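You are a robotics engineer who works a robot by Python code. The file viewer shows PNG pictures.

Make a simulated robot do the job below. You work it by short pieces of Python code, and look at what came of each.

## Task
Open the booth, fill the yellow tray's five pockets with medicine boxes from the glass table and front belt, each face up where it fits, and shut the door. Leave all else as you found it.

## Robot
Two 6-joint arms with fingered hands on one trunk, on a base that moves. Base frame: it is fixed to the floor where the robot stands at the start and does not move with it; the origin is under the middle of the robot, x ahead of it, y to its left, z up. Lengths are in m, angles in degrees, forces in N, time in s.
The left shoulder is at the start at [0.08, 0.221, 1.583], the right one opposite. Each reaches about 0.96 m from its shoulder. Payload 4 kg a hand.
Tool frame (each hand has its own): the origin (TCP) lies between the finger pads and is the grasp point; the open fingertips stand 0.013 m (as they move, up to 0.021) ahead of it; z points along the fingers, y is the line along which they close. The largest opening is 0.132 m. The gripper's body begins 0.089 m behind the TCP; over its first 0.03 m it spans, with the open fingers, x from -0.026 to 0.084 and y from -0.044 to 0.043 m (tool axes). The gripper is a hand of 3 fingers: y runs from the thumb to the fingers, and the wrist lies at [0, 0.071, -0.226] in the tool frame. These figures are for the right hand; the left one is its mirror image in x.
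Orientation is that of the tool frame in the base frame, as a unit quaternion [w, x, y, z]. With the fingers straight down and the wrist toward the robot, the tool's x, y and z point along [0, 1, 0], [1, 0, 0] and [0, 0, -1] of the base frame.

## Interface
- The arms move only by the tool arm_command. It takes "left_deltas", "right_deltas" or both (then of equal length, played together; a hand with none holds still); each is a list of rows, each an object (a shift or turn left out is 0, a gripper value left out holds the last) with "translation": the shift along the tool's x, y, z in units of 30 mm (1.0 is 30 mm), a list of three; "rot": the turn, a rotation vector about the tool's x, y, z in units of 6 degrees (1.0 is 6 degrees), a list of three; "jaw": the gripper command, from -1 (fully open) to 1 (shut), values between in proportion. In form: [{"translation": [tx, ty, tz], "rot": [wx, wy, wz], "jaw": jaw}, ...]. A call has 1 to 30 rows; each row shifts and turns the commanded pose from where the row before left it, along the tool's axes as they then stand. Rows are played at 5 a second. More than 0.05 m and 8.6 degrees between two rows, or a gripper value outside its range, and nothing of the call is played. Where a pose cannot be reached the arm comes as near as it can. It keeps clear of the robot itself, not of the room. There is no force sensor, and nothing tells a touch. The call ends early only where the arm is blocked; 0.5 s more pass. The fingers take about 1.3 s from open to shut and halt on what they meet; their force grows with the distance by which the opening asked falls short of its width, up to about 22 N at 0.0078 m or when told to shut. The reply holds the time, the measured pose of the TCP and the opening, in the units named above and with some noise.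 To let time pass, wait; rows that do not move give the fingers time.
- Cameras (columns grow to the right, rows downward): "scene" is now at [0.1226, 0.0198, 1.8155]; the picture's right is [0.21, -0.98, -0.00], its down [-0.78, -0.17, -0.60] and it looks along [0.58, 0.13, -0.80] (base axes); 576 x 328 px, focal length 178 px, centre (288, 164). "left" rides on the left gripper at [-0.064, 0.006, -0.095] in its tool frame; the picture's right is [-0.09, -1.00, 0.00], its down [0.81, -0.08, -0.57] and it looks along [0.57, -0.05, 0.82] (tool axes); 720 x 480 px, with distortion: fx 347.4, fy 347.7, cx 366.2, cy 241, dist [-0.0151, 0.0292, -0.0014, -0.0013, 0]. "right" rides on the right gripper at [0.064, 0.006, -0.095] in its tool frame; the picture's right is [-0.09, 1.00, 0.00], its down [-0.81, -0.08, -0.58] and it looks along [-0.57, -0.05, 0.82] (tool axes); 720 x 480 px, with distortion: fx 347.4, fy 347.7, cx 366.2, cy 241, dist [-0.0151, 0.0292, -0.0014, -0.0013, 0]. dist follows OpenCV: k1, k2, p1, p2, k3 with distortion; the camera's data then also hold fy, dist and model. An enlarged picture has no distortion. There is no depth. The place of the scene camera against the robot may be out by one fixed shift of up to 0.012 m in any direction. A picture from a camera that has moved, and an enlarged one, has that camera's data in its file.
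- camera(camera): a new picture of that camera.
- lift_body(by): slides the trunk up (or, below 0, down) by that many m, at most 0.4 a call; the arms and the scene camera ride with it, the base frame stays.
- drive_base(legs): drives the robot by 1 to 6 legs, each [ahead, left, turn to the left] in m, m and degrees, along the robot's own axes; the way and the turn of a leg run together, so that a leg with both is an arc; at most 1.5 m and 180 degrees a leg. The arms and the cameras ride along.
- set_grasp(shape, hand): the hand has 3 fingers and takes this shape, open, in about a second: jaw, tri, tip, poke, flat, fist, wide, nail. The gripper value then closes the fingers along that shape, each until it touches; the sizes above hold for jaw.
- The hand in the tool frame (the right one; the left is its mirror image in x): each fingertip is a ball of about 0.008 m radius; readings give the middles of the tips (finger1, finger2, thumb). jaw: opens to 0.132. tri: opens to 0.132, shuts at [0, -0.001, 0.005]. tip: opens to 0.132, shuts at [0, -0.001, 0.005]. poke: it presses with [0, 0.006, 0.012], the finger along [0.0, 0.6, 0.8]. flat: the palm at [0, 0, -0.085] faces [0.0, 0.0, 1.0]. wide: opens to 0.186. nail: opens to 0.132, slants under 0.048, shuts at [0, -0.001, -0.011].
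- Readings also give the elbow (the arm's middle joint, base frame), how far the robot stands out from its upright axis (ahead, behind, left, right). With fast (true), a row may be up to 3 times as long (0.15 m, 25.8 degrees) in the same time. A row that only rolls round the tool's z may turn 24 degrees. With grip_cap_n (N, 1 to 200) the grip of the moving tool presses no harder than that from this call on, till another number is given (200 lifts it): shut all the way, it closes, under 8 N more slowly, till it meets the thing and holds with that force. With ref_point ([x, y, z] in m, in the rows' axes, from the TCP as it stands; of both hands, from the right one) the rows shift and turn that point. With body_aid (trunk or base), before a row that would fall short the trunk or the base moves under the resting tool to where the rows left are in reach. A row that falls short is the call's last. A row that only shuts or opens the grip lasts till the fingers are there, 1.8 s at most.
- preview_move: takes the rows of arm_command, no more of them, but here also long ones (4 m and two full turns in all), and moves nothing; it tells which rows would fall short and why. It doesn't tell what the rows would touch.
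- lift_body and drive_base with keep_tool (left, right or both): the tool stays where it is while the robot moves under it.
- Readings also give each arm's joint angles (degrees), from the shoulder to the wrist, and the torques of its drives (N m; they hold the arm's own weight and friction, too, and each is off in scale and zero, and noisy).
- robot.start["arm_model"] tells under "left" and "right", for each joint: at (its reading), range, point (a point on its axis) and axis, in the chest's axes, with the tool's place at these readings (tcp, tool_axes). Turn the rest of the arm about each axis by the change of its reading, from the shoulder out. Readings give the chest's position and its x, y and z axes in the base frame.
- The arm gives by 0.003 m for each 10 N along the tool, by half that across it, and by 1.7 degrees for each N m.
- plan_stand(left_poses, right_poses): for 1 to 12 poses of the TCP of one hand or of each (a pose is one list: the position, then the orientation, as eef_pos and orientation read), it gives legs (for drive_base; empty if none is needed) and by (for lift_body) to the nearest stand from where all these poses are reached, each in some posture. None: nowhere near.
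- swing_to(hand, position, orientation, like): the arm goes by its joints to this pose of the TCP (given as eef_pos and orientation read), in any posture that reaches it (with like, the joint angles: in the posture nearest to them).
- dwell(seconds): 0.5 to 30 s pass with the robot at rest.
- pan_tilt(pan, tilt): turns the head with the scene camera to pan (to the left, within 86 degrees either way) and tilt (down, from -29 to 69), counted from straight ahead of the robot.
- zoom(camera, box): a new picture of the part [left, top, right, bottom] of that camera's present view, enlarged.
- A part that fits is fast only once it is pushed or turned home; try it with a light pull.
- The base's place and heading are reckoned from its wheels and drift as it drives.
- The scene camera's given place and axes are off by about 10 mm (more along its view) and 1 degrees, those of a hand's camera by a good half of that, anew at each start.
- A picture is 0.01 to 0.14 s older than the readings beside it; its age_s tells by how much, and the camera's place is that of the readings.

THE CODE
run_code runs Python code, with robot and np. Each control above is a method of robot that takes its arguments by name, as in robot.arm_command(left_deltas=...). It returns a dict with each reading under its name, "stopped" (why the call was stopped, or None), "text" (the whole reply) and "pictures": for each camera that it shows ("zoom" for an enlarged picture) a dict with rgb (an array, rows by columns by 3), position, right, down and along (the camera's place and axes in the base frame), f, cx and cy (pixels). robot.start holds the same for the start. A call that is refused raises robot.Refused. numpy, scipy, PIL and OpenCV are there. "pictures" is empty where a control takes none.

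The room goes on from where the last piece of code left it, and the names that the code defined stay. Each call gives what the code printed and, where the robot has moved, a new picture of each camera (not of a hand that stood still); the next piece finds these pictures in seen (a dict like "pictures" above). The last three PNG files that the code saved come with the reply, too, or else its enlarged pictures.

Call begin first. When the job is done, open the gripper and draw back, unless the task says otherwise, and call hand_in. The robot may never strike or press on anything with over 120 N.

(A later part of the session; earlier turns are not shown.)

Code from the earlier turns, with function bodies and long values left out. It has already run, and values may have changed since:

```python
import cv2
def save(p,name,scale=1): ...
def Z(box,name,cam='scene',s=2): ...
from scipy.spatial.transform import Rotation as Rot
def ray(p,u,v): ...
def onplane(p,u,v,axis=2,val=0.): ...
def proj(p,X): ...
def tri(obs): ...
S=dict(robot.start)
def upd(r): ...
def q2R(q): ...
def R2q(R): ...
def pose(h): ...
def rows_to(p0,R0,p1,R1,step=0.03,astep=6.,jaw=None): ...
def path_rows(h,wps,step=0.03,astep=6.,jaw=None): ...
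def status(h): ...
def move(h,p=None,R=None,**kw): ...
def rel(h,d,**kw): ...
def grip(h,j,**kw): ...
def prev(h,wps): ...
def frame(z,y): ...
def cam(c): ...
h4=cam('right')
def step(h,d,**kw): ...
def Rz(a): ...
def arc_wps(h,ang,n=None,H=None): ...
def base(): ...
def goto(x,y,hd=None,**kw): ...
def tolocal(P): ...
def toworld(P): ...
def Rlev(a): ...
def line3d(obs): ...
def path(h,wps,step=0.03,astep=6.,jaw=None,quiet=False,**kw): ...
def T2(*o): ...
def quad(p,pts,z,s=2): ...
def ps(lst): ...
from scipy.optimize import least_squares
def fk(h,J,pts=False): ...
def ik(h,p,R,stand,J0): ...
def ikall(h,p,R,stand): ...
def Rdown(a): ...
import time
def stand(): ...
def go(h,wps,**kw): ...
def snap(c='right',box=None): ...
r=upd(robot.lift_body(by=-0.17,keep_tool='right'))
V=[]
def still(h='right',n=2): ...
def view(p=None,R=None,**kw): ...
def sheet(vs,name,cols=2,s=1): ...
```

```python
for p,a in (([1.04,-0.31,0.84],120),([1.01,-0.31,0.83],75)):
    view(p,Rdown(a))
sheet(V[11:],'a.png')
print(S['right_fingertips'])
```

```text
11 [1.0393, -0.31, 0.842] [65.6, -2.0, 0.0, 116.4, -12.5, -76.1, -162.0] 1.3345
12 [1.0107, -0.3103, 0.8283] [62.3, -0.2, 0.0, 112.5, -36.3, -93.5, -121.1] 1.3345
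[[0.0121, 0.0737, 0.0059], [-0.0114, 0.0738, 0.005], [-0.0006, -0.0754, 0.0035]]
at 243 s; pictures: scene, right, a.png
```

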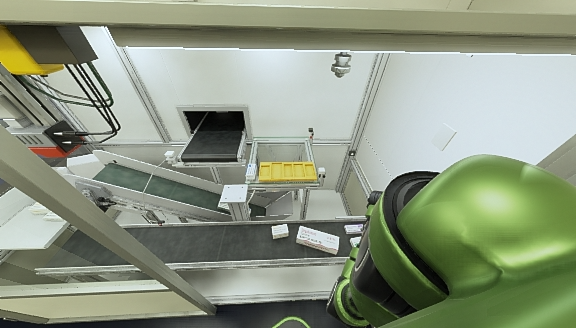

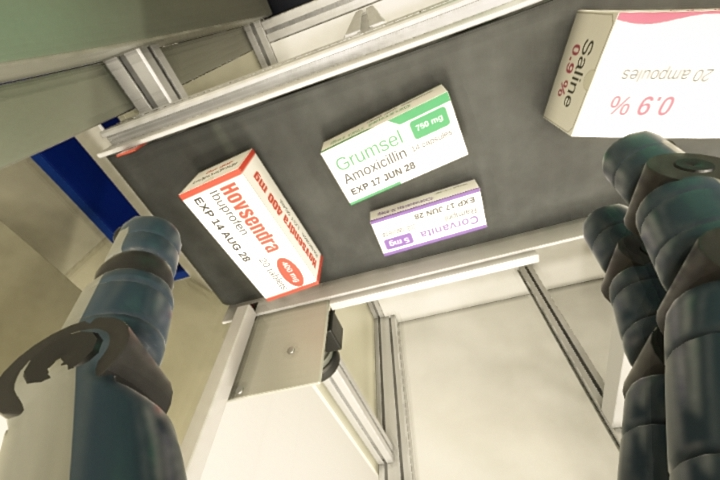

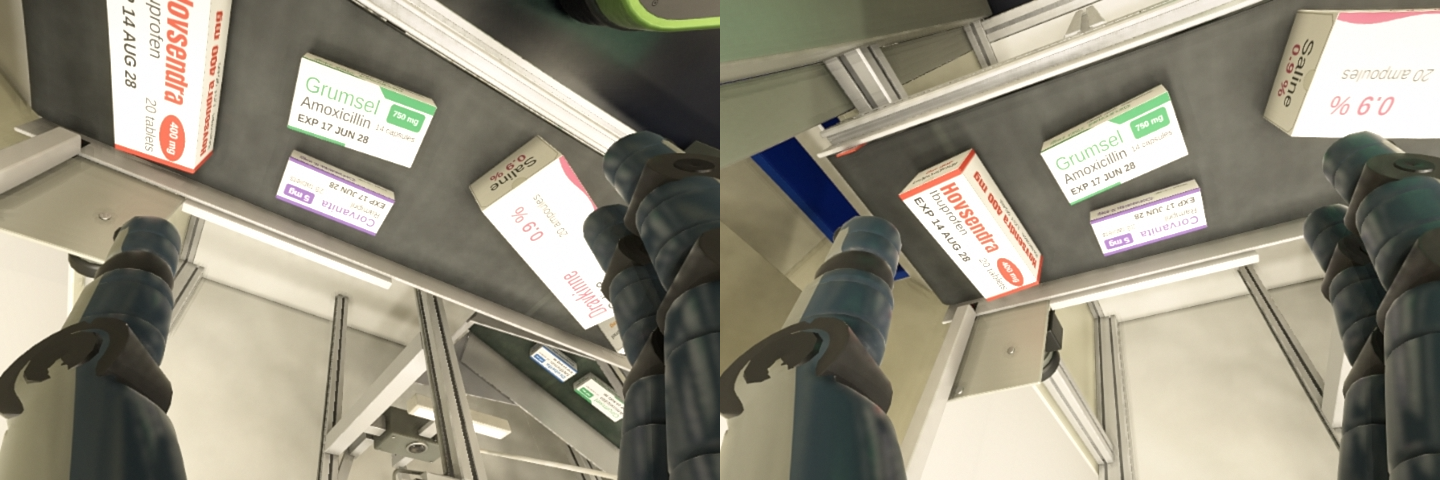

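```python
OB={
6:dict(DtFL=(304,124),DtNL=(400,100),WtFR=(343,204),WtNR=(385,169),WtNL=(444,231),WtFL=(404,260),WbNR=(384,150),WbFR=(346,184)),
7:dict(DtFL=(203,203),DtNL=(250,131),DbNL=(260,107),WtNR=(293,188),WtNL=(399,204),WtFL=(387,251),WtFR=(291,240),WbNR=(302,167),WbNL=(395,179)),
8:dict(DtNR=(269,12),DtFR=(220,115),DtFL=(443,258),DtNL=(500,202),CtFL=(156,177),CtNL=(147,126),WtFR=(502,284),WtNR=(519,242),WbNR=(503,220),leg=(313,287)),
9:dict(GtNR=(189,139),GtNL=(326,111),GtFL=(341,178),GtFR=(219,201),CtNR=(242,227),CtNL=(354,212),CtFL=(357,251),CtFR=(255,259),HtNR=(5,144),HtNL=(87,136),HbNL=(119,116),DtNR=(470,90),DtFR=(431,190),DbNR=(458,75),DbFR=(422,181),leg=(436,294)),
10:dict(GtFL=(415,91),GtFR=(274,38),GtNL=(445,11),CtFR=(262,130),CtNR=(277,83),CtNL=(397,134),CtFL=(375,179),CbNR=(283,75),HtFL=(164,93),HtFR=(69,56),HbFL=(189,78),DtFR=(496,139),DtNR=(591,65),DbFR=(480,122),DbNR=(559,57),bolt=(55,134),leg=(339,286)),
11:dict(GtNR=(302,59),GtNL=(437,107),GtFL=(411,167),GtFR=(288,127),CtNR=(289,157),CtNL=(395,201),CtFL=(376,236),CtFR=(276,197),HtFL=(193,174),HtFR=(115,148),HbFL=(212,154),DtFR=(482,210),DtNR=(561,154),DbFR=(469,187),DbNR=(538,136),DtFL=(585,330),bolt=(105,216),leg=(342,297)),
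12:dict(HtNR=(179,195),HtNL=(243,171),HtFL=(318,283),HtFR=(265,300),HbNL=(253,149),HbFL=(322,258),GtNR=(320,153),GtNL=(447,91),GtFL=(468,154),GtFR=(352,205),CtNR=(370,222),CtNL=(480,189),CtFL=(487,226),CtFR=(385,255),DtFR=(571,136),DtNR=(618,12),DbFR=(544,116),DbNR=(578,10),bolt=(290,351)),
5:dict(p5NR=(230,182),p5NL=(307,189),p5FL=(303,293),p5FR=(242,288),p4NR=(326,182),p4NL=(411,191),p4FL=(384,307),p4FR=(318,301),p3NR=(426,197),p3NL=(492,204),p3FL=(449,311),p3FR=(399,306),p2FL=(525,329),p2FR=(460,322),TFR=(239,308),TFL=(595,338),leg=(349,31),chute=(383,68)),
0:dict(p5FR=(176,332),p5FL=(229,344),p4FL=(294,364),p3FL=(349,376),p2FL=(404,396),p1FL=(465,398),p1NL=(509,354),p2NL=(468,322),p3NL=(389,312),p4NL=(329,293),TNL=(535,336),leg=(331,69),chute=(352,137),WtFR=(447,61),WtFL=(523,81),WtNL=(546,27),WtNR=(465,5)),
1:dict(p5FR=(56,235),p5NR=(55,117),p4FL=(218,294),p3FL=(286,320),p2FL=(360,356),p1FL=(426,355),p1NL=(478,297),p2NL=(428,249),p3NL=(337,226),p4NL=(259,190),TNL=(508,275),TFL=(411,373),leg=(314,20),chute=(322,71)),
2:dict(p2FL=(304,334),p2FR=(227,318),p2NL=(338,198),p2NR=(246,173),p1FL=(380,329),p1FR=(323,316),p1NL=(410,250),p1NR=(350,235),TFL=(375,351),TNL=(440,219),p3NL=(224,190),p3NR=(142,169),leg=(274,17),chute=(257,50),pedA=(647,88),pedB=(570,194)),
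3:dict(p2FL=(215,193),p2FR=(131,112),p2NL=(382,73),p1FL=(301,241),p1FR=(250,188),p1NL=(400,182),p1NR=(360,118),TNL=(441,169),pedB=(528,220)),
4:dict(p4FL=(259,173),p4FR=(196,111),p4NL=(403,91),p3FL=(319,243),p3FR=(275,196),p3NL=(443,175),p3NR=(408,113),p2FL=(362,312),p2FR=(309,262),p2NL=(505,242),p1FL=(420,341),p1NL=(504,300),TNL=(539,296)),
}
NOM=dict(t=np.array([0.064,0.006,-0.095]))
def camR(p): return np.stack([p['right'],p['down'],p['along']],1)
def corr(p,he,dv=None):
    q=dict(p); R=camR(p); u,_,vt=np.linalg.svd(R); R=u@vt; o=np.array(p['position'])+R@he[:3]; R=R@Rot.from_rotvec(he[3:6]).as_matrix()
    if dv is not None: o=o+dv[:3]; R=Rot.from_rotvec(dv[3:]).as_matrix()@R
    q['position']=o;q['right'],q['down'],q['along']=R.T; return q
names=sorted({n for o in OB.values() for n in o if sum(n in x for x in OB.values())>=2}); vs=sorted(OB)
X0=np.array([tri([(V[i],*OB[i][n]) for i in vs if n in OB[i]])[0] for n in names])
def res(x):
    he=x[:6]; dv=x[6:6+6*len(vs)].reshape(-1,6); X=x[6+6*len(vs):].reshape(-1,3); r=[]
    for k,i in enumerate(vs):
        ns=[n for n in OB[i] if n in names]
        r.append((proj(corr(V[i],he,dv[k]),X[[names.index(n) for n in ns]])-np.array([OB[i][n] for n in ns])).ravel()/0.8)
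    r.append((dv/np.array([.0007]*3+[.002]*3)).ravel()); r.append(he/np.array([.006]*3+[.012]*3))
    return np.concatenate(r)
t=time.time()
sol=least_squares(res,np.r_[np.zeros(6+6*len(vs)),X0.ravel()],loss='soft_l1',f_scale=1.5,x_scale=0.01,max_nfev=30)
HE=sol.x[:6]; DV=dict(zip(vs,sol.x[6:6+6*len(vs)].reshape(-1,6))); PX=dict(zip(names,sol.x[6+6*len(vs):].reshape(-1,3)))
cov=np.linalg.inv(sol.jac.T@sol.jac)
print(time.time()-t,'HE',HE[:3]*1000,np.degrees(HE[3:]),'sd',np.sqrt(np.diag(cov))[:3]*1000,np.degrees(np.sqrt(np.diag(cov))[3:6]),'rms',np.sqrt(np.mean(sol.fun**2)))
for i in vs:
    ns=[n for n in OB[i] if n in names]; e=np.linalg.norm(proj(corr(V[i],HE,DV[i]),np.array([PX[n] for n in ns]))-np.array([OB[i][n] for n in ns]),axis=1)
    print(i,(DV[i][:3]*1000).round(1),np.degrees(DV[i][3:]).round(2),e.mean().round(2),[(n,round(a,1)) for n,a in zip(ns,e) if a>2.5])
for n in names: print(n,PX[n])
```

```text
13.546235084533691 HE [-3.7528  8.8708  3.6223] [ 0.7528 -0.269   0.2191] sd [1.3991 4.5058 6.0626] [0.2592 0.2277 0.1458] rms 11.241490974707542
0 [ 0.1 -0.3  0.9] [-0.02 -0.46 -0.17] 3.37 [('p2FL', np.float64(4.3)), ('TNL', np.float64(2.5)), ('leg', np.float64(37.5))]
1 [ 0.3 -0.1  1.6] [-0.07 -0.23  0.01] 3.25 [('p3FL', np.float64(3.4)), ('p2FL', np.float64(5.1)), ('p2NL', np.float64(4.4)), ('leg', np.float64(24.4))]
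2 [ 0.3  0.  -0.1] [-0.17  0.03 -0.07] 4.42 [('p1NL', np.float64(2.9)), ('leg', np.float64(50.2))]
3 [-1.  -0.3 -0.6] [-0.01  0.13  0.15] 1.19 [('p1NL', np.float64(3.3))]
4 [0.2 2.2 0.1] [ 0.08 -0.08 -0.01] 2.07 [('p4FL', np.float64(10.2)), ('p2FL', np.float64(3.5)), ('p1NL', np.float64(3.2))]
5 [ 0.8 -0.9 -0.1] [-0.04 -0.28 -0.04] 2.06 [('p3FL', np.float64(3.2)), ('p2FL', np.float64(5.8)), ('leg', np.float64(12.1)), ('chute', np.float64(2.8))]
6 [ 0.5  0.1 -0.6] [-0.04 -0.04 -0.02] 1.1 []
7 [-1.1 -0.2 -0.2] [-0.01  0.12 -0.02] 0.6 []
8 [-0.2 -1.3 -0.5] [-0.03  0.18 -0.17] 5.97 [('leg', np.float64(49.7))]
9 [-0.3  0.2 -0.1] [0.05 0.11 0.38] 6.89 [('CtNR', np.float64(3.9)), ('CtNL', np.float64(3.2)), ('DtFR', np.float64(3.1)), ('DbFR', np.float64(17.9)), ('leg', np.float64(71.8))]
10 [ 0.2  0.6 -0. ] [0.08 0.05 0.09] 7.22 [('leg', np.float64(108.1))]
11 [-0.9 -0.1  1. ] [ 0.13  0.09 -0.09] 6.4 [('leg', np.float64(101.4))]
12 [ 0.4  0.8 -0.5] [ 0.06 -0.03  0.13] 0.7 []
CtFL [ 1.1663 -0.2457  0.6411]
CtFR [ 1.1673 -0.3512  0.6378]
CtNL [ 1.1203 -0.2463  0.6453]
CtNR [ 1.1251 -0.3511  0.6379]
DbFR [ 1.0859 -0.1803  0.625 ]
DbNR [ 1.0173 -0.1518  0.6237]
DtFL [1.1697 0.0181 0.67  ]
DtFR [ 1.0864 -0.181   0.6736]
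DtNL [1.1043 0.0476 0.663 ]
DtNR [ 1.0176 -0.1534  0.6733]
GtFL [ 1.0835 -0.2505  0.6499]
GtFR [ 1.0944 -0.3589  0.6498]
GtNL [ 1.0301 -0.2553  0.6474]
GtNR [ 1.0405 -0.3644  0.6502]
HbFL [ 1.1534 -0.4174  0.6296]
HbNL [ 1.0225 -0.4235  0.6303]
HtFL [ 1.1606 -0.4208  0.6617]
HtFR [ 1.1634 -0.4818  0.6616]
HtNL [ 1.0248 -0.4194  0.6763]
HtNR [ 1.0277 -0.4849  0.6682]
TFL [1.5213 0.2276 0.8488]
TNL [1.3728 0.2351 0.8497]
WbNR [1.1421 0.0856 0.6179]
WtFL [1.1833 0.1779 0.6596]
WtFR [1.1925 0.0912 0.6617]
WtNL [1.1335 0.1718 0.6599]
WtNR [1.1428 0.0854 0.6602]
bolt [ 1.2008 -0.4654  0.7029]
chute [1.3529 0.0242 0.5208]
leg [ 1.3297 -0.0329  0.4841]
p1FL [1.4856 0.2225 0.8537]
p1FR [1.4905 0.1723 0.8457]
p1NL [1.4    0.2232 0.8536]
p1NR [1.3973 0.1759 0.8555]
p2FL [1.5084 0.1596 0.8532]
p2FR [1.5091 0.0942 0.8501]
p2NL [1.3734 0.1629 0.8527]
p3FL [1.4885 0.0819 0.856 ]
p3FR [1.4888 0.0354 0.8535]
p3NL [1.3864 0.0892 0.8512]
p3NR [1.3837 0.0407 0.8536]
p4FL [1.4909 0.0221 0.8526]
p4FR [ 1.4864 -0.0335  0.8556]
p4NL [1.38   0.0295 0.853 ]
p5FL [ 1.4793 -0.0456  0.8545]
p5FR [ 1.4745 -0.0944  0.8578]
p5NR [ 1.3805 -0.0902  0.8582]
pedB [1.339  0.3244 0.8306]
at 243 s; pictures: none, as the robot has not moved
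```

```python
for o in OB.values(): o.pop('leg',None)
OB[9].pop('DbFR'); OB[4].pop('p4FL')
from scipy.sparse import lil_matrix
def fitBA():
    global names,vs,HE,DV,PX,sol
    names=sorted({n for o in OB.values() for n in o if sum(n in x for x in OB.values())>=2}); vs=sorted(OB)
    X0=np.array([tri([(V[i],*OB[i][n]) for i in vs if n in OB[i]])[0] for n in names])
    x0=np.r_[np.zeros(6+6*len(vs)),X0.ravel()]
    sol=least_squares(res,x0,x_scale='jac',max_nfev=8)
    sol=least_squares(res,sol.x,loss='soft_l1',f_scale=1.5,x_scale='jac',max_nfev=15)
    HE=sol.x[:6]; DV=dict(zip(vs,sol.x[6:6+6*len(vs)].reshape(-1,6))); PX=dict(zip(names,sol.x[6+6*len(vs):].reshape(-1,3)))
    cov=np.linalg.inv(sol.jac.T@sol.jac)
    print('HE',HE[:3]*1000,np.degrees(HE[3:]),'sd',np.sqrt(np.diag(cov))[:3]*1000,np.degrees(np.sqrt(np.diag(cov))[3:6]),'rms',np.sqrt(np.mean(sol.fun**2)))
fitBA()
def tipsproj(v,he,tips,p,R):
    q=corr(v,he); return proj(q,np.array([p+R@np.array(t) for t in tips]))
def toolpose_from_cam(v):
    Rc=np.stack([[-0.09,1,0],[-0.81,-0.08,-0.58],[-0.57,-0.05,0.82]],1)
    return None
# exact nominal camera-in-tool
ts=[];Rs=[]
for v in V:
    p=np.array(v['S']['right_eef_pos']);R=q2R(v['S']['right_orientation']); ts.append(R.T@(v['position']-p)); Rs.append(R.T@camR(v))
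TC=np.mean(ts,0); RC=Rot.from_matrix(np.array(Rs)).mean().as_matrix(); print(TC,np.std(ts,0),RC)
def toolcam(v,he):
    q=dict(v); q['position']=TC; q['right'],q['down'],q['along']=RC.T; return corr(q,he)
tp=np.array([[0.012,0.0412,0.0055],[-0.012,0.0412,0.0055],[0.0005,-0.0416,0.0044]])
im=h4['rgb'].copy()
for he,col in ((np.zeros(6),(255,0,0)),(HE,(0,255,0))):
    q=toolcam(h4,he); uv=proj(q,tp); print(uv)
    for (u,v_),t in zip(uv,tp): cv2.circle(im,(int(u),int(v_)),int(347*0.008/((t-q['position'])@q['along'])),col,1)
save({'rgb':im[120:300,180:600]},'a.png',3)
```

```text
HE [-4.71    7.2457  3.3799] [ 0.3422 -0.2196  0.6446] sd [1.3545 4.3024 5.8418] [0.232  0.2194 0.1268] rms 1.1651086653477158
[ 0.0637  0.0064 -0.0955] [0.0007 0.0011 0.0011] [[-0.0927 -0.8145 -0.5727]
 [ 0.9957 -0.0755 -0.0538]
 [ 0.0006 -0.5752  0.818 ]]
[[490.2849 182.6217]
 [482.7517 243.7617]
 [245.5004 234.3234]]
[[509.8199 157.7026]
 [500.7753 223.5428]
 [257.1837 215.985 ]]
at 243 s; pictures: a.png
```

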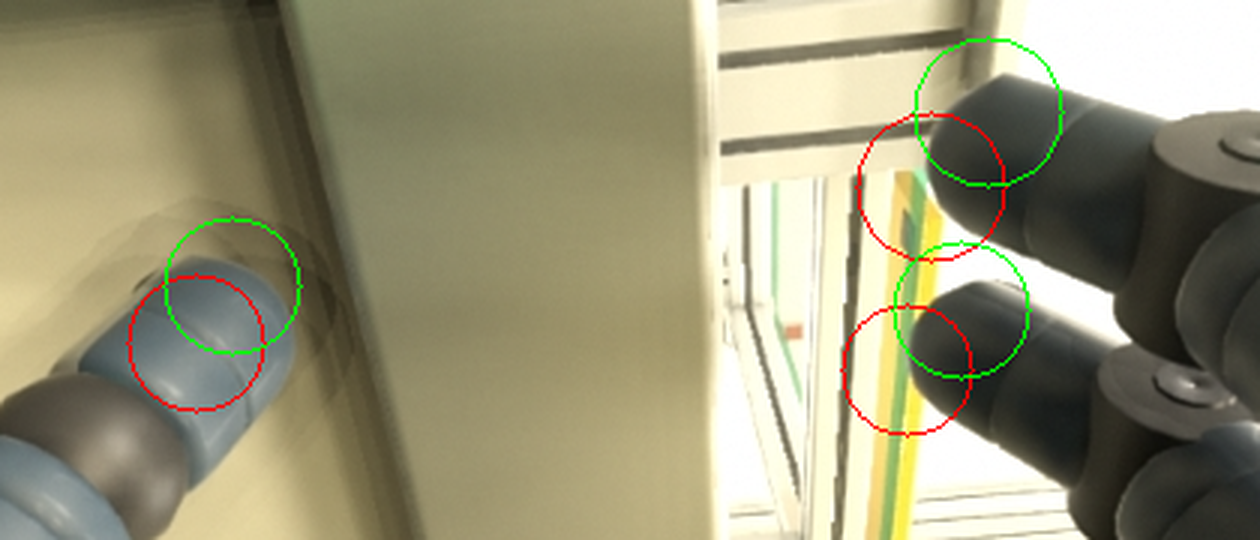

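```python
TIPS=[([0.012,0.0412,0.0055],(515,176)),([-0.012,0.0412,0.0055],(506,238)),([0.0005,-0.0416,0.0044],(254,230)),
([0.012,0.0095,0.005],(410,183)),([-0.012,0.0095,0.005],(413,246)),([0,-0.0103,0.004],(351,220)),
([0.012,0.0738,0.0055],(630,166)),([-0.012,0.0738,0.005],(608,231)),([0,-0.075,0.004],(156,240))]
def tipres(he): return (proj(toolcam(h4,he),np.array([t[0] for t in TIPS]))-np.array([t[1] for t in TIPS]))
_res=res
def res(x): return np.r_[_res(x),tipres(x[:6]).ravel()/3.]
fitBA(); print(tipres(HE).round(1).tolist())
for i in vs:
    ns=[n for n in OB[i] if n in names]; e=np.linalg.norm(proj(corr(V[i],HE,DV[i]),np.array([PX[n] for n in ns]))-np.array([OB[i][n] for n in ns]),axis=1)
    print(i,(DV[i][:3]*1000).round(1),np.degrees(DV[i][3:]).round(2),e.mean().round(2),[(n,round(float(a),1)) for n,a in zip(ns,e) if a>2.5])
print({n:PX[n].round(4).tolist() for n in names})
```

```text
HE [-4.7764  1.8153  7.2804] [ 0.1415 -0.2822  0.6375] sd [0.5828 0.5608 0.7052] [0.1976 0.193  0.1148] rms 1.1552323323088665
[[1.2, -4.5], [0.1, -0.2], [0.2, 0.5], [-0.4, -0.5], [-1.0, 0.9], [-1.6, 3.9], [1.0, -6.0], [-0.8, -1.1], [-0.0, 1.2]]
0 [-0.  -0.3  0.1] [-0.05 -0.15 -0.08] 1.08 [('p2FL', 4.3)]
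1 [0.  0.2 1.7] [-0.02 -0.01 -0.  ] 1.57 [('p3FL', 3.4), ('p2FL', 5.2), ('p2NL', 4.1)]
2 [ 0.5  0.4 -0.5] [ 0.06  0.06 -0.06] 0.97 [('p1NL', 2.9)]
3 [-0.9  0.2 -0.1] [0.04 0.09 0.22] 1.14 [('p1NL', 3.1)]
4 [-0.3  1.5 -0. ] [ 0.05 -0.01 -0.02] 1.43 [('p2FL', 3.1), ('p1NL', 2.9)]
5 [ 0.4 -1.6 -0.4] [ 0.03 -0.02 -0.09] 1.39 [('p3FL', 2.7), ('p2FL', 5.6), ('chute', 3.0)]
6 [ 0.5  0.4 -0.2] [ 0.01 -0.06  0.04] 1.02 []
7 [-0.  -0.4  0.3] [-0.04 -0.03 -0.01] 0.49 []
8 [ 0.1 -1.1 -0.2] [-0.09  0.02 -0.05] 1.11 []
9 [ 0.   0.3 -0.1] [ 0.02 -0.    0.14] 1.44 [('CtNR', 4.0), ('DtNR', 2.7), ('DtFR', 3.8)]
10 [-0.  -0.   0.3] [-0.   -0.01 -0.02] 0.49 []
11 [-1.1 -0.3  0.7] [-0.    0.1  -0.06] 0.75 []
12 [ 0.3  0.3 -0.9] [0.04 0.   0.04] 0.68 []
{'CtFL': [1.1671, -0.2474, 0.6343], 'CtFR': [1.1659, -0.3531, 0.6329], 'CtNL': [1.1208, -0.2477, 0.638], 'CtNR': [1.124, -0.3529, 0.6321], 'DbFR': [1.0869, -0.1803, 0.6155], 'DbNR': [1.0182, -0.1522, 0.6166], 'DtFL': [1.17, 0.0168, 0.6655], 'DtFR': [1.0866, -0.1819, 0.6666], 'DtNL': [1.1043, 0.0468, 0.6586], 'DtNR': [1.0177, -0.1539, 0.6661], 'GtFL': [1.0835, -0.2518, 0.643], 'GtFR': [1.0934, -0.3605, 0.6433], 'GtNL': [1.03, -0.2561, 0.6396], 'GtNR': [1.0395, -0.3658, 0.6425], 'HbFL': [1.1517, -0.4189, 0.6244], 'HbNL': [1.021, -0.4247, 0.6224], 'HtFL': [1.1585, -0.4225, 0.6566], 'HtFR': [1.1604, -0.4827, 0.657], 'HtNL': [1.0226, -0.4203, 0.6692], 'HtNR': [1.0251, -0.4861, 0.661], 'TFL': [1.5227, 0.2274, 0.8424], 'TNL': [1.3729, 0.2357, 0.8426], 'WbNR': [1.1423, 0.0846, 0.6154], 'WtFL': [1.1824, 0.1754, 0.6589], 'WtFR': [1.1913, 0.0895, 0.6601], 'WtNL': [1.1332, 0.1697, 0.6586], 'WtNR': [1.1422, 0.0842, 0.6576], 'bolt': [1.1969, -0.4667, 0.6989], 'chute': [1.3544, 0.0258, 0.5047], 'p1FL': [1.4869, 0.2224, 0.8468], 'p1FR': [1.4912, 0.1716, 0.8387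], 'p1NL': [1.4003, 0.2236, 0.8464], 'p1NR': [1.3976, 0.1758, 0.8472], 'p2FL': [1.5091, 0.1586, 0.8462], 'p2FR': [1.5098, 0.0928, 0.842], 'p2NL': [1.3732, 0.1628, 0.8449], 'p3FL': [1.489, 0.0803, 0.8479], 'p3FR': [1.4888, 0.0333, 0.8451], 'p3NL': [1.3858, 0.0885, 0.8426], 'p3NR': [1.3827, 0.0396, 0.8443], 'p4FL': [1.4883, 0.0208, 0.8467], 'p4FR': [1.4856, -0.0363, 0.8473], 'p4NL': [1.3789, 0.0281, 0.8442], 'p5FL': [1.4776, -0.0478, 0.8468], 'p5FR': [1.4725, -0.097, 0.8494], 'p5NR': [1.3784, -0.0925, 0.8487], 'pedB': [1.3395, 0.326, 0.8241]}
at 243 s; pictures: none, as the robot has not moved
```

```python
zs1=snap('scene',[240,150,330,195]); save(zs1,'a.png',2)
save(V[1],'b.png',2); save(V[2],'c.png',2); print(zs1['f'])
```

```text
1138.2
at 243 s; pictures: a.png, b.png, c.png
```

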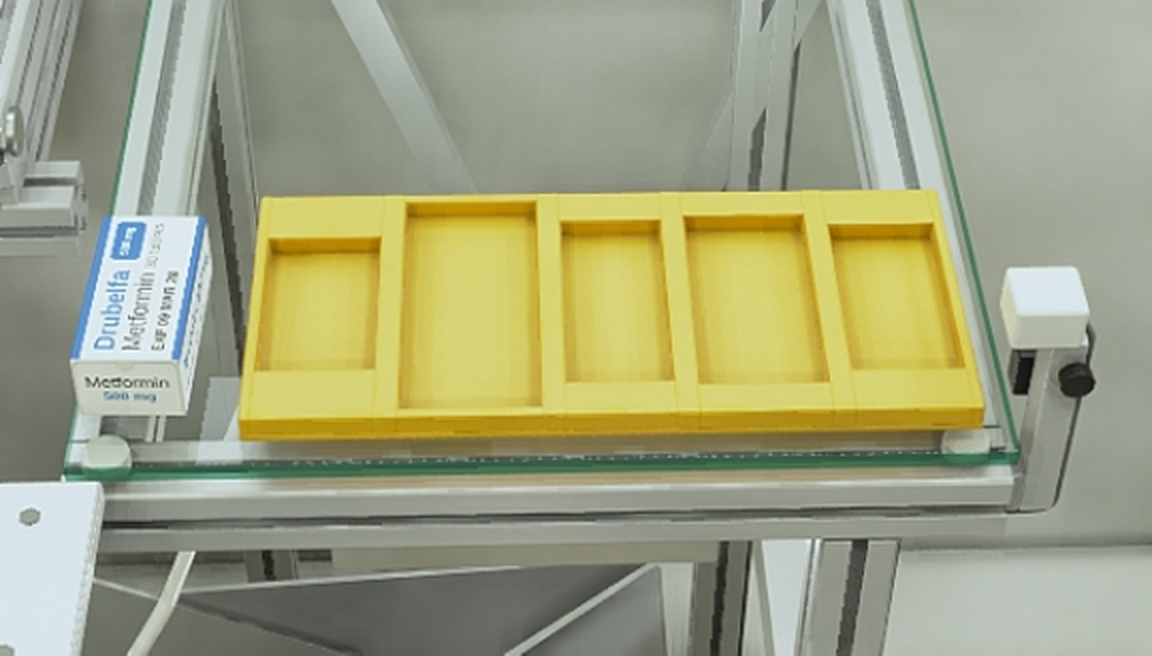

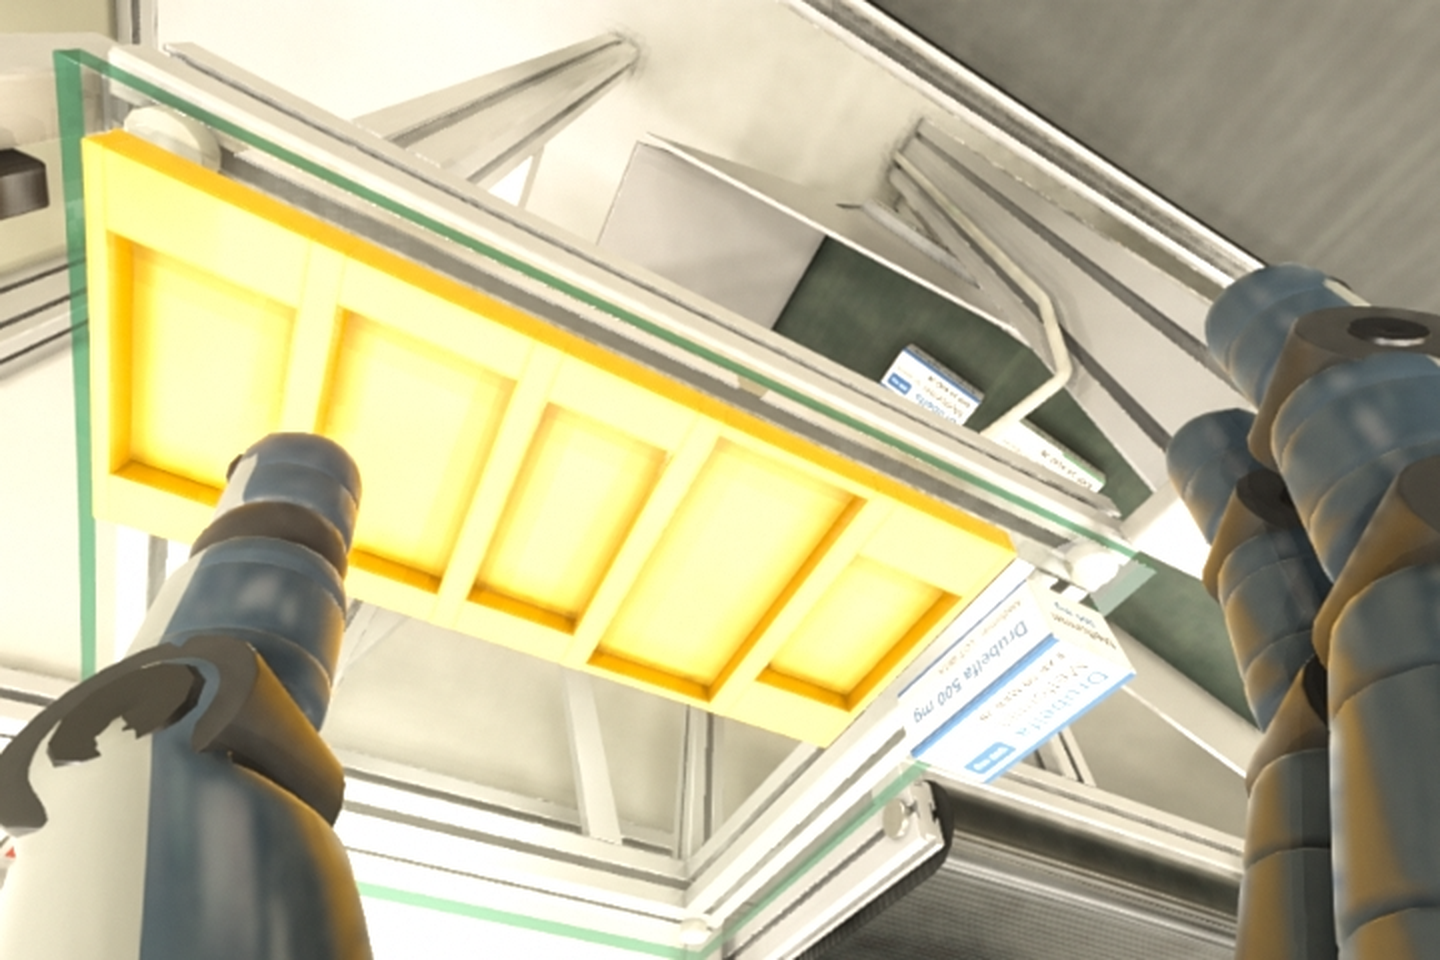

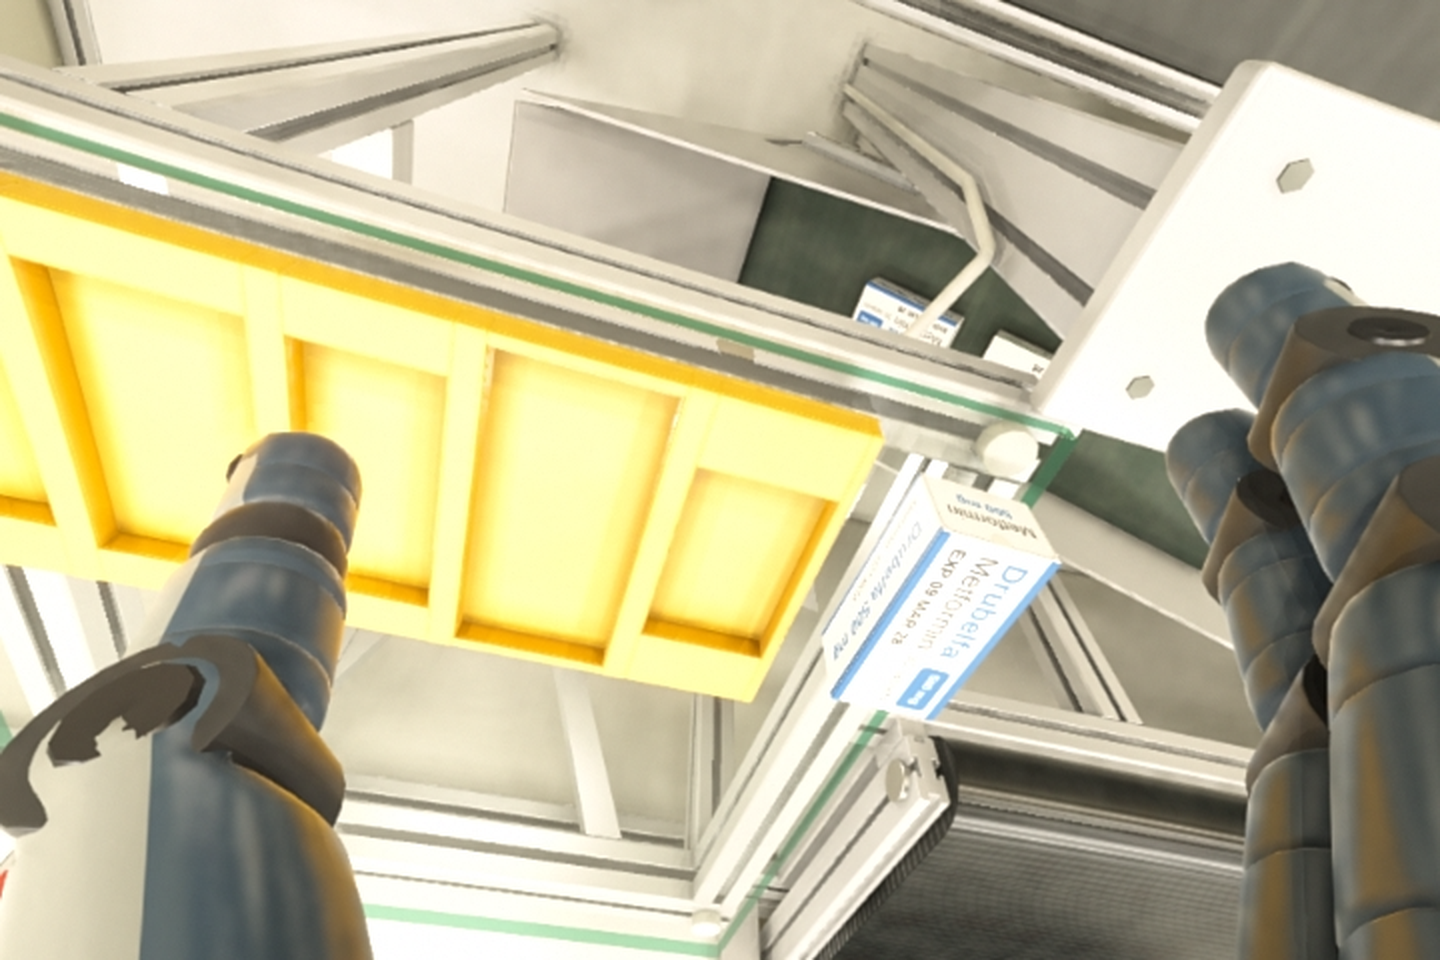

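```python
from scipy.ndimage import map_coordinates, gaussian_filter
# mask of the open fingers
FM=np.zeros((480,720),np.uint8)
cv2.fillPoly(FM,[np.array([(0,370),(70,315),(90,265),(112,220),(150,208),(187,228),(180,310),(178,400),(195,480),(0,480)]),np.array([(720,150),(650,124),(598,145),(600,195),(576,215),(598,300),(618,360),(612,480),(720,480)])],1)
def box_corners(b):
    x,y,yaw,L,W,z0,Hh=b; c,s=np.cos(yaw),np.sin(yaw)
    return np.array([[x+c*l*L/2-s*w*W/2,y+s*l*L/2+c*w*W/2,z0+k*Hh] for k in (1,0) for l,w in ((1,1),(-1,1),(-1,-1),(1,-1))])
def box_edges(b,o):
    C=box_corners(b); E=[(i,(i+1)%4) for i in range(4)]; ctr=C.mean(0); vis=[]
    for i in range(4):
        j=(i+1)%4; m=(C[i]+C[j])/2; n=m-ctr; n[2]=0; n/=np.linalg.norm(n); d=o-m
        vis.append(n@d/np.linalg.norm(d)>0.15)
    for i in range(4):
        if vis[i]: E.append((4+i,4+(i+1)%4))
        if vis[i] or vis[i-1]: E.append((i,4+i))
    return E
def tray_corners(t):
    x,y,yaw,zt,Lx,Ly,hh,dep=t[:8]; c,s=np.cos(yaw),np.sin(yaw); out=[box_corners([x,y,yaw,Lx,Ly,zt-hh,hh])]
    for k in range(5):
        off,L,W=t[8+3*k:11+3*k]; out.append(box_corners([x-s*off,y+c*off,yaw,L,W,zt-dep,dep]))
    return np.vstack(out)
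def tray_edges(t,o):
    C=tray_corners(t); E=[e for e in box_edges([t[0],t[1],t[2],t[4],t[5],t[3]-t[6],t[6]],o) if abs(e[0]-e[1])!=4]
    for k in range(1,6):
        c=C[8*k:8*k+8]; ctr=c.mean(0)
        for i in range(4):
            j=(i+1)%4; E.append((8*k+i,8*k+j)); m=(c[i]+c[j])/2; n=ctr-m; n[2]=0; n/=np.linalg.norm(n); d=o-m
            if n@d/np.linalg.norm(d)>0.35: E.append((8*k+4+i,8*k+4+j))
    return E
def find_edges(v,q,C,E,rad=3,mask=FM,thr=6,ns=10,chan=None):
    if 'sm' not in v: v['sm']=gaussian_filter(v['rgb'].astype(float),(0.7,0.7,0))
    im=v['sm']; Hh,Ww=im.shape[:2]; out=[]; ss=np.arange(-rad-0.5,rad+0.51,0.25)
    for a,b in E:
        ts=np.linspace(0.12,0.88,ns); P=C[a]+ts[:,None]*(C[b]-C[a])
        if np.any((P-q['position'])@q['along']<0.03): continue
        uv=proj(q,P); uv2=proj(q,P+0.01*(C[b]-C[a]))
        if np.linalg.norm(uv[-1]-uv[0])<6: continue
        for t,u,u2 in zip(ts,uv,uv2):
            if not(6<u[0]<Ww-6 and 6<u[1]<Hh-6) or (mask is not None and mask[int(u[1]),int(u[0])]): continue
            d=u2-u; d/=np.linalg.norm(d); n=np.array([-d[1],d[0]])
            pts=u[None,None]+ss[None,:,None]*n+np.array([-1.5,0,1.5])[:,None,None]*d
            prof=np.stack([map_coordinates(im[:,:,c],[pts[...,1],pts[...,0]],order=1).mean(0) for c in range(3)],1)
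            g=np.linalg.norm(prof[4:]-prof[:-4],axis=1); k=int(np.argmax(g))
            if g[k]<thr or k in(0,len(g)-1): continue
            w=np.clip(g-0.7*g[k],0,None); w[:max(0,k-5)]=0; w[k+6:]=0
            out.append((a,b,t,u+n*(w@ss[2:-2]/w.sum()),n))
    if not out: return None
    return tuple(np.array(z) for z in zip(*out))
def edge_res(q,C,M):
    a,b,t,u,n=M; return ((proj(q,C[a]+t[:,None]*(C[b]-C[a]))-u)*n).sum(1)
def overlay(v,q,items,s=1.5):
    im=cv2.resize(v['rgb'],None,fx=s,fy=s,interpolation=cv2.INTER_CUBIC)
    for C,E in items:
        for a,b in E:
            P=C[a]+np.linspace(0,1,6)[:,None]*(C[b]-C[a])
            if np.any((P-q['position'])@q['along']<0.03): continue
            uv=(proj(q,P)+0.5)*s-0.5
            if np.abs(uv).max()<5000: cv2.polylines(im,[(uv*16).astype(np.int32)],False,(255,0,255),1,cv2.LINE_AA,4)
    return im
def initbox(k,zb):
    P={n[2:]:PX[n] for n in PX if n.startswith(k+'t')}; c=np.mean(list(P.values()),0)
    u=(P['FL']+P['FR']-P['NL']-P['NR'])[:2]/2; w=(P['FL']+P['NL']-P['FR']-P['NR'])[:2]/2
    if np.linalg.norm(w)>np.linalg.norm(u): u,w=w,u
    return np.array([c[0],c[1],np.arctan2(u[1],u[0]),np.linalg.norm(u),np.linalg.norm(w),zb,c[2]-zb])
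BX={k:initbox(k,0.616) for k in 'WDCGH'}
Q={i:corr(V[i],HE,DV[i]) for i in vs}
bp={n:tri([(Q[1],a[0]/2,a[1]/2),(Q[2],b[0]/2,b[1]/2)])[0] for n,(a,b) in dict(NR=((1056,635),(942,527)),NL=((1137,674),(1060,560)),FR=((912,757),(831,697)),FL=((985,784),(934,720))).items()}
PX.update({'Bt'+n:X for n,X in bp.items()}); BX['B']=initbox('B',0.831)
TR=np.array([1.437,0.064,np.radians(-3.3),0.845,0.150,0.335,0.014,0.010, 0.133,0.088,0.051, 0.064,0.136,0.063, -0.003,0.106,0.047, -0.068,0.110,0.057,-0.135,0.097,0.049])
for k,b in BX.items(): print(k,b)
sheet([overlay(V[i],Q[i],[(tray_corners(TR),tray_edges(TR,Q[i]['position'])),(box_corners(BX['B']),box_edges(BX['B'],Q[i]['position']))],1) for i in range(6)],'a.png')
```

```text
W [1.1623 0.1297 1.6751 0.0862 0.0494 0.616  0.0428]
D [ 1.0947 -0.0681  1.1684  0.217   0.0733  0.616   0.0482]
C [ 1.1445 -0.3003  1.581   0.1055  0.0441  0.616   0.0183]
G [ 1.0616 -0.3086  1.6599  0.1096  0.0539  0.616   0.0261]
H [ 1.0916 -0.4529  0.0043  0.1356  0.063   0.616   0.045 ]
B [ 1.4425  0.2815 -0.0383  0.1008  0.0516  0.831   0.0312]
at 243 s; pictures: a.png
```

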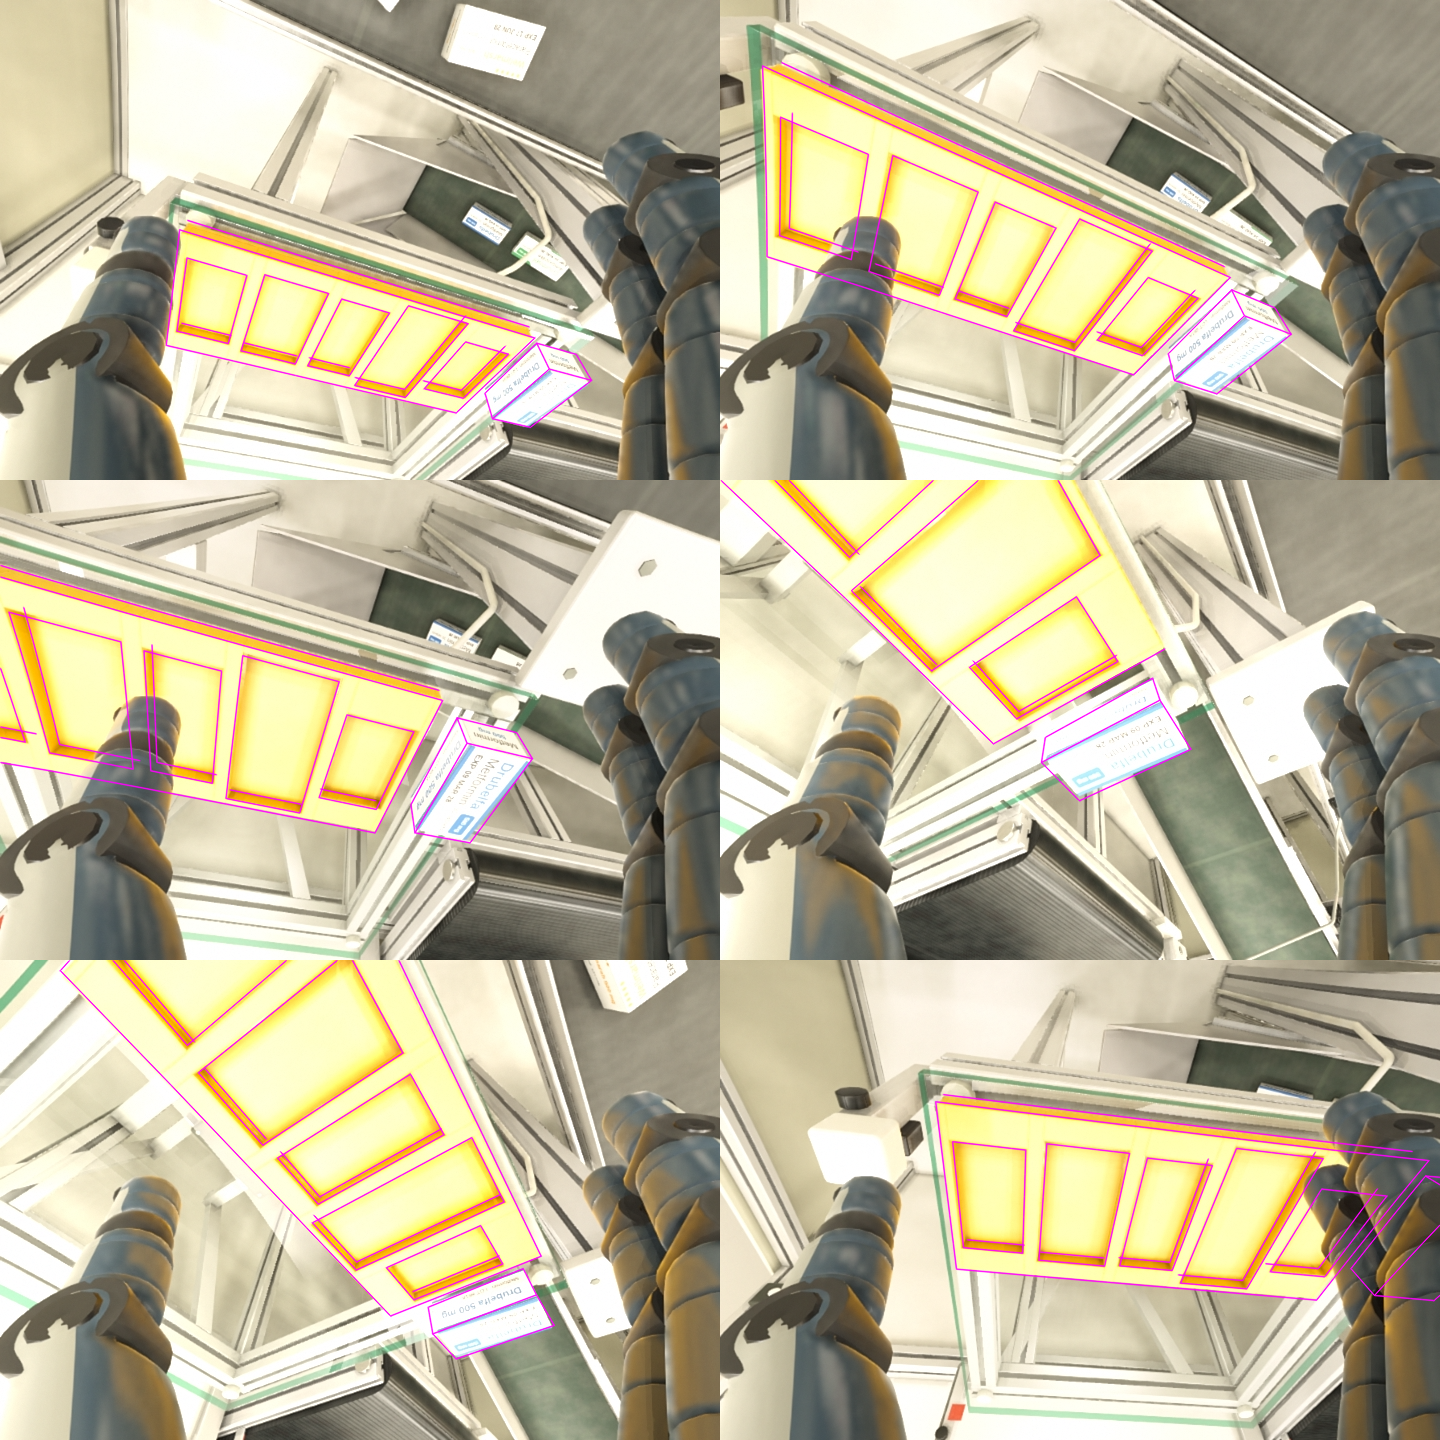

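```python
keys='WDCGHB'
def unpack(x):
    he=x[:6]; dv=x[6:6+6*len(vs)].reshape(-1,6); k=6+6*len(vs); tr=x[k:k+23]; k+=23; zb=x[k]; k+=1; bx={}
    for n in keys:
        b=x[k:k+6]; k+=6; z0=zb if n!='B' else tr[3]-tr[6]; bx[n]=np.r_[b[:5],z0,b[5]]
    return he,dv,tr,bx
x=np.r_[HE,np.concatenate([DV[i] for i in vs]),TR,0.616,np.concatenate([np.r_[BX[n][:5],BX[n][6]] for n in keys])]
def allC(tr,bx): 
    d={n:box_corners(bx[n]) for n in keys}; d['T']=tray_corners(tr); return d
for it,rad in enumerate((4,3,2.5,2)):
    he,dv,tr,bx=unpack(x); Cs=allC(tr,bx); Ms=[]
    for k,i in enumerate(vs):
        q=corr(V[i],he,dv[k])
        for n in keys+'T':
            if n in 'TB' and i>5: continue
            if n not in 'TB' and i in (1,2,3,4,5): continue
            E=tray_edges(tr,q['position']) if n=='T' else box_edges(bx[n],q['position'])
            M=find_edges(V[i],q,Cs[n],E,rad=rad,ns=8)
            if M is not None: Ms.append((k,i,n,M))
    def f(x):
        he,dv,tr,bx=unpack(x); Cs=allC(tr,bx); qs=[corr(V[i],he,dv[k]) for k,i in enumerate(vs)]
        return np.concatenate([edge_res(qs[k],Cs[n],M)/0.7 for k,i,n,M in Ms]+[(dv/np.array([.0007]*3+[.002]*3)).ravel(),he/np.array([.006]*3+[.012]*3),tipres(he).ravel()/2.5])
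    s=least_squares(f,x,loss='soft_l1',f_scale=1.0,x_scale='jac',max_nfev=6); x=s.x
    print(it,len(s.fun),np.median(np.abs(s.fun)))
HE,dv,TR,BX=unpack(x); DV=dict(zip(vs,dv)); Q={i:corr(V[i],HE,DV[i]) for i in vs}
print('HE',HE[:3]*1000,np.degrees(HE[3:])); print('TR',TR[:8],np.degrees(TR[2])); print(TR[8:].reshape(5,3)*1000)
for k,b in BX.items(): print(k,b[:2],np.degrees(b[2]).round(1),(b[3:]*1000).round(1))
print(np.c_[dv[:,:3]*1000,np.degrees(dv[:,3:])].round(2))
sheet([overlay(V[i],Q[i],[(box_corners(BX[n]),box_edges(BX[n],Q[i]['position'])) for n in 'WDCGH'],1) for i in (6,7,9,10,11,12)],'a.png')
```

```text
0 2566 0.48129685045842824
1 2591 0.41943930466177204
2 2607 0.38803976866939865
3 2568 0.36253105221438997
HE [-4.3589  1.0848  7.2167] [-0.2419 -0.441   0.671 ]
TR [ 1.4391  0.0648 -0.0558  0.8439  0.1512  0.3361  0.0137  0.0109] -3.196088733364961
[[ 134.7492   89.4968   54.561 ]
 [  64.3348  139.4922   64.6451]
 [  -3.516   109.7353   49.22  ]
 [ -68.9169  115.1073   59.3416]
 [-136.1498   99.9458   52.7419]]
W [1.1623 0.1286] 96.2 [ 85.2  50.  617.8  44.1]
D [ 1.0957 -0.0691] 67.2 [215.8  75.5 617.8  48.6]
C [ 1.1447 -0.301 ] 88.7 [104.8  42.2 617.8  22.3]
G [ 1.0635 -0.3093] 94.8 [109.8  53.8 617.8  26.3]
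H [ 1.0919 -0.4546] -0.4 [132.5  62.2 617.8  41.7]
B [1.4428 0.2794] -4.7 [ 97.8  47.3 830.2  32.3]
[[-0.54  0.19 -0.08 -0.08  0.05 -0.05]
 [ 0.88  0.19  0.38  0.18  0.05  0.08]
 [ 1.52 -0.71 -1.32  0.31 -0.03  0.12]
 [-0.55  0.78 -0.07  0.01  0.04 -0.03]
 [-0.35  2.13  0.54 -0.3   0.01 -0.04]
 [ 0.41 -0.53  0.05  0.02 -0.01 -0.07]
 [ 0.34  0.22 -0.34 -0.08  0.01  0.2 ]
 [-0.24 -0.41  0.96 -0.02 -0.   -0.15]
 [-0.72 -0.83  0.41 -0.06 -0.03  0.  ]
 [ 0.86 -0.31 -0.54  0.17 -0.19 -0.05]
 [-1.64 -0.12  0.14 -0.08 -0.23 -0.18]
 [-0.51 -0.07  0.29 -0.1   0.01  0.03]
 [ 1.01  0.76 -1.42  0.01 -0.15  0.06]]
at 243 s; pictures: a.png
```

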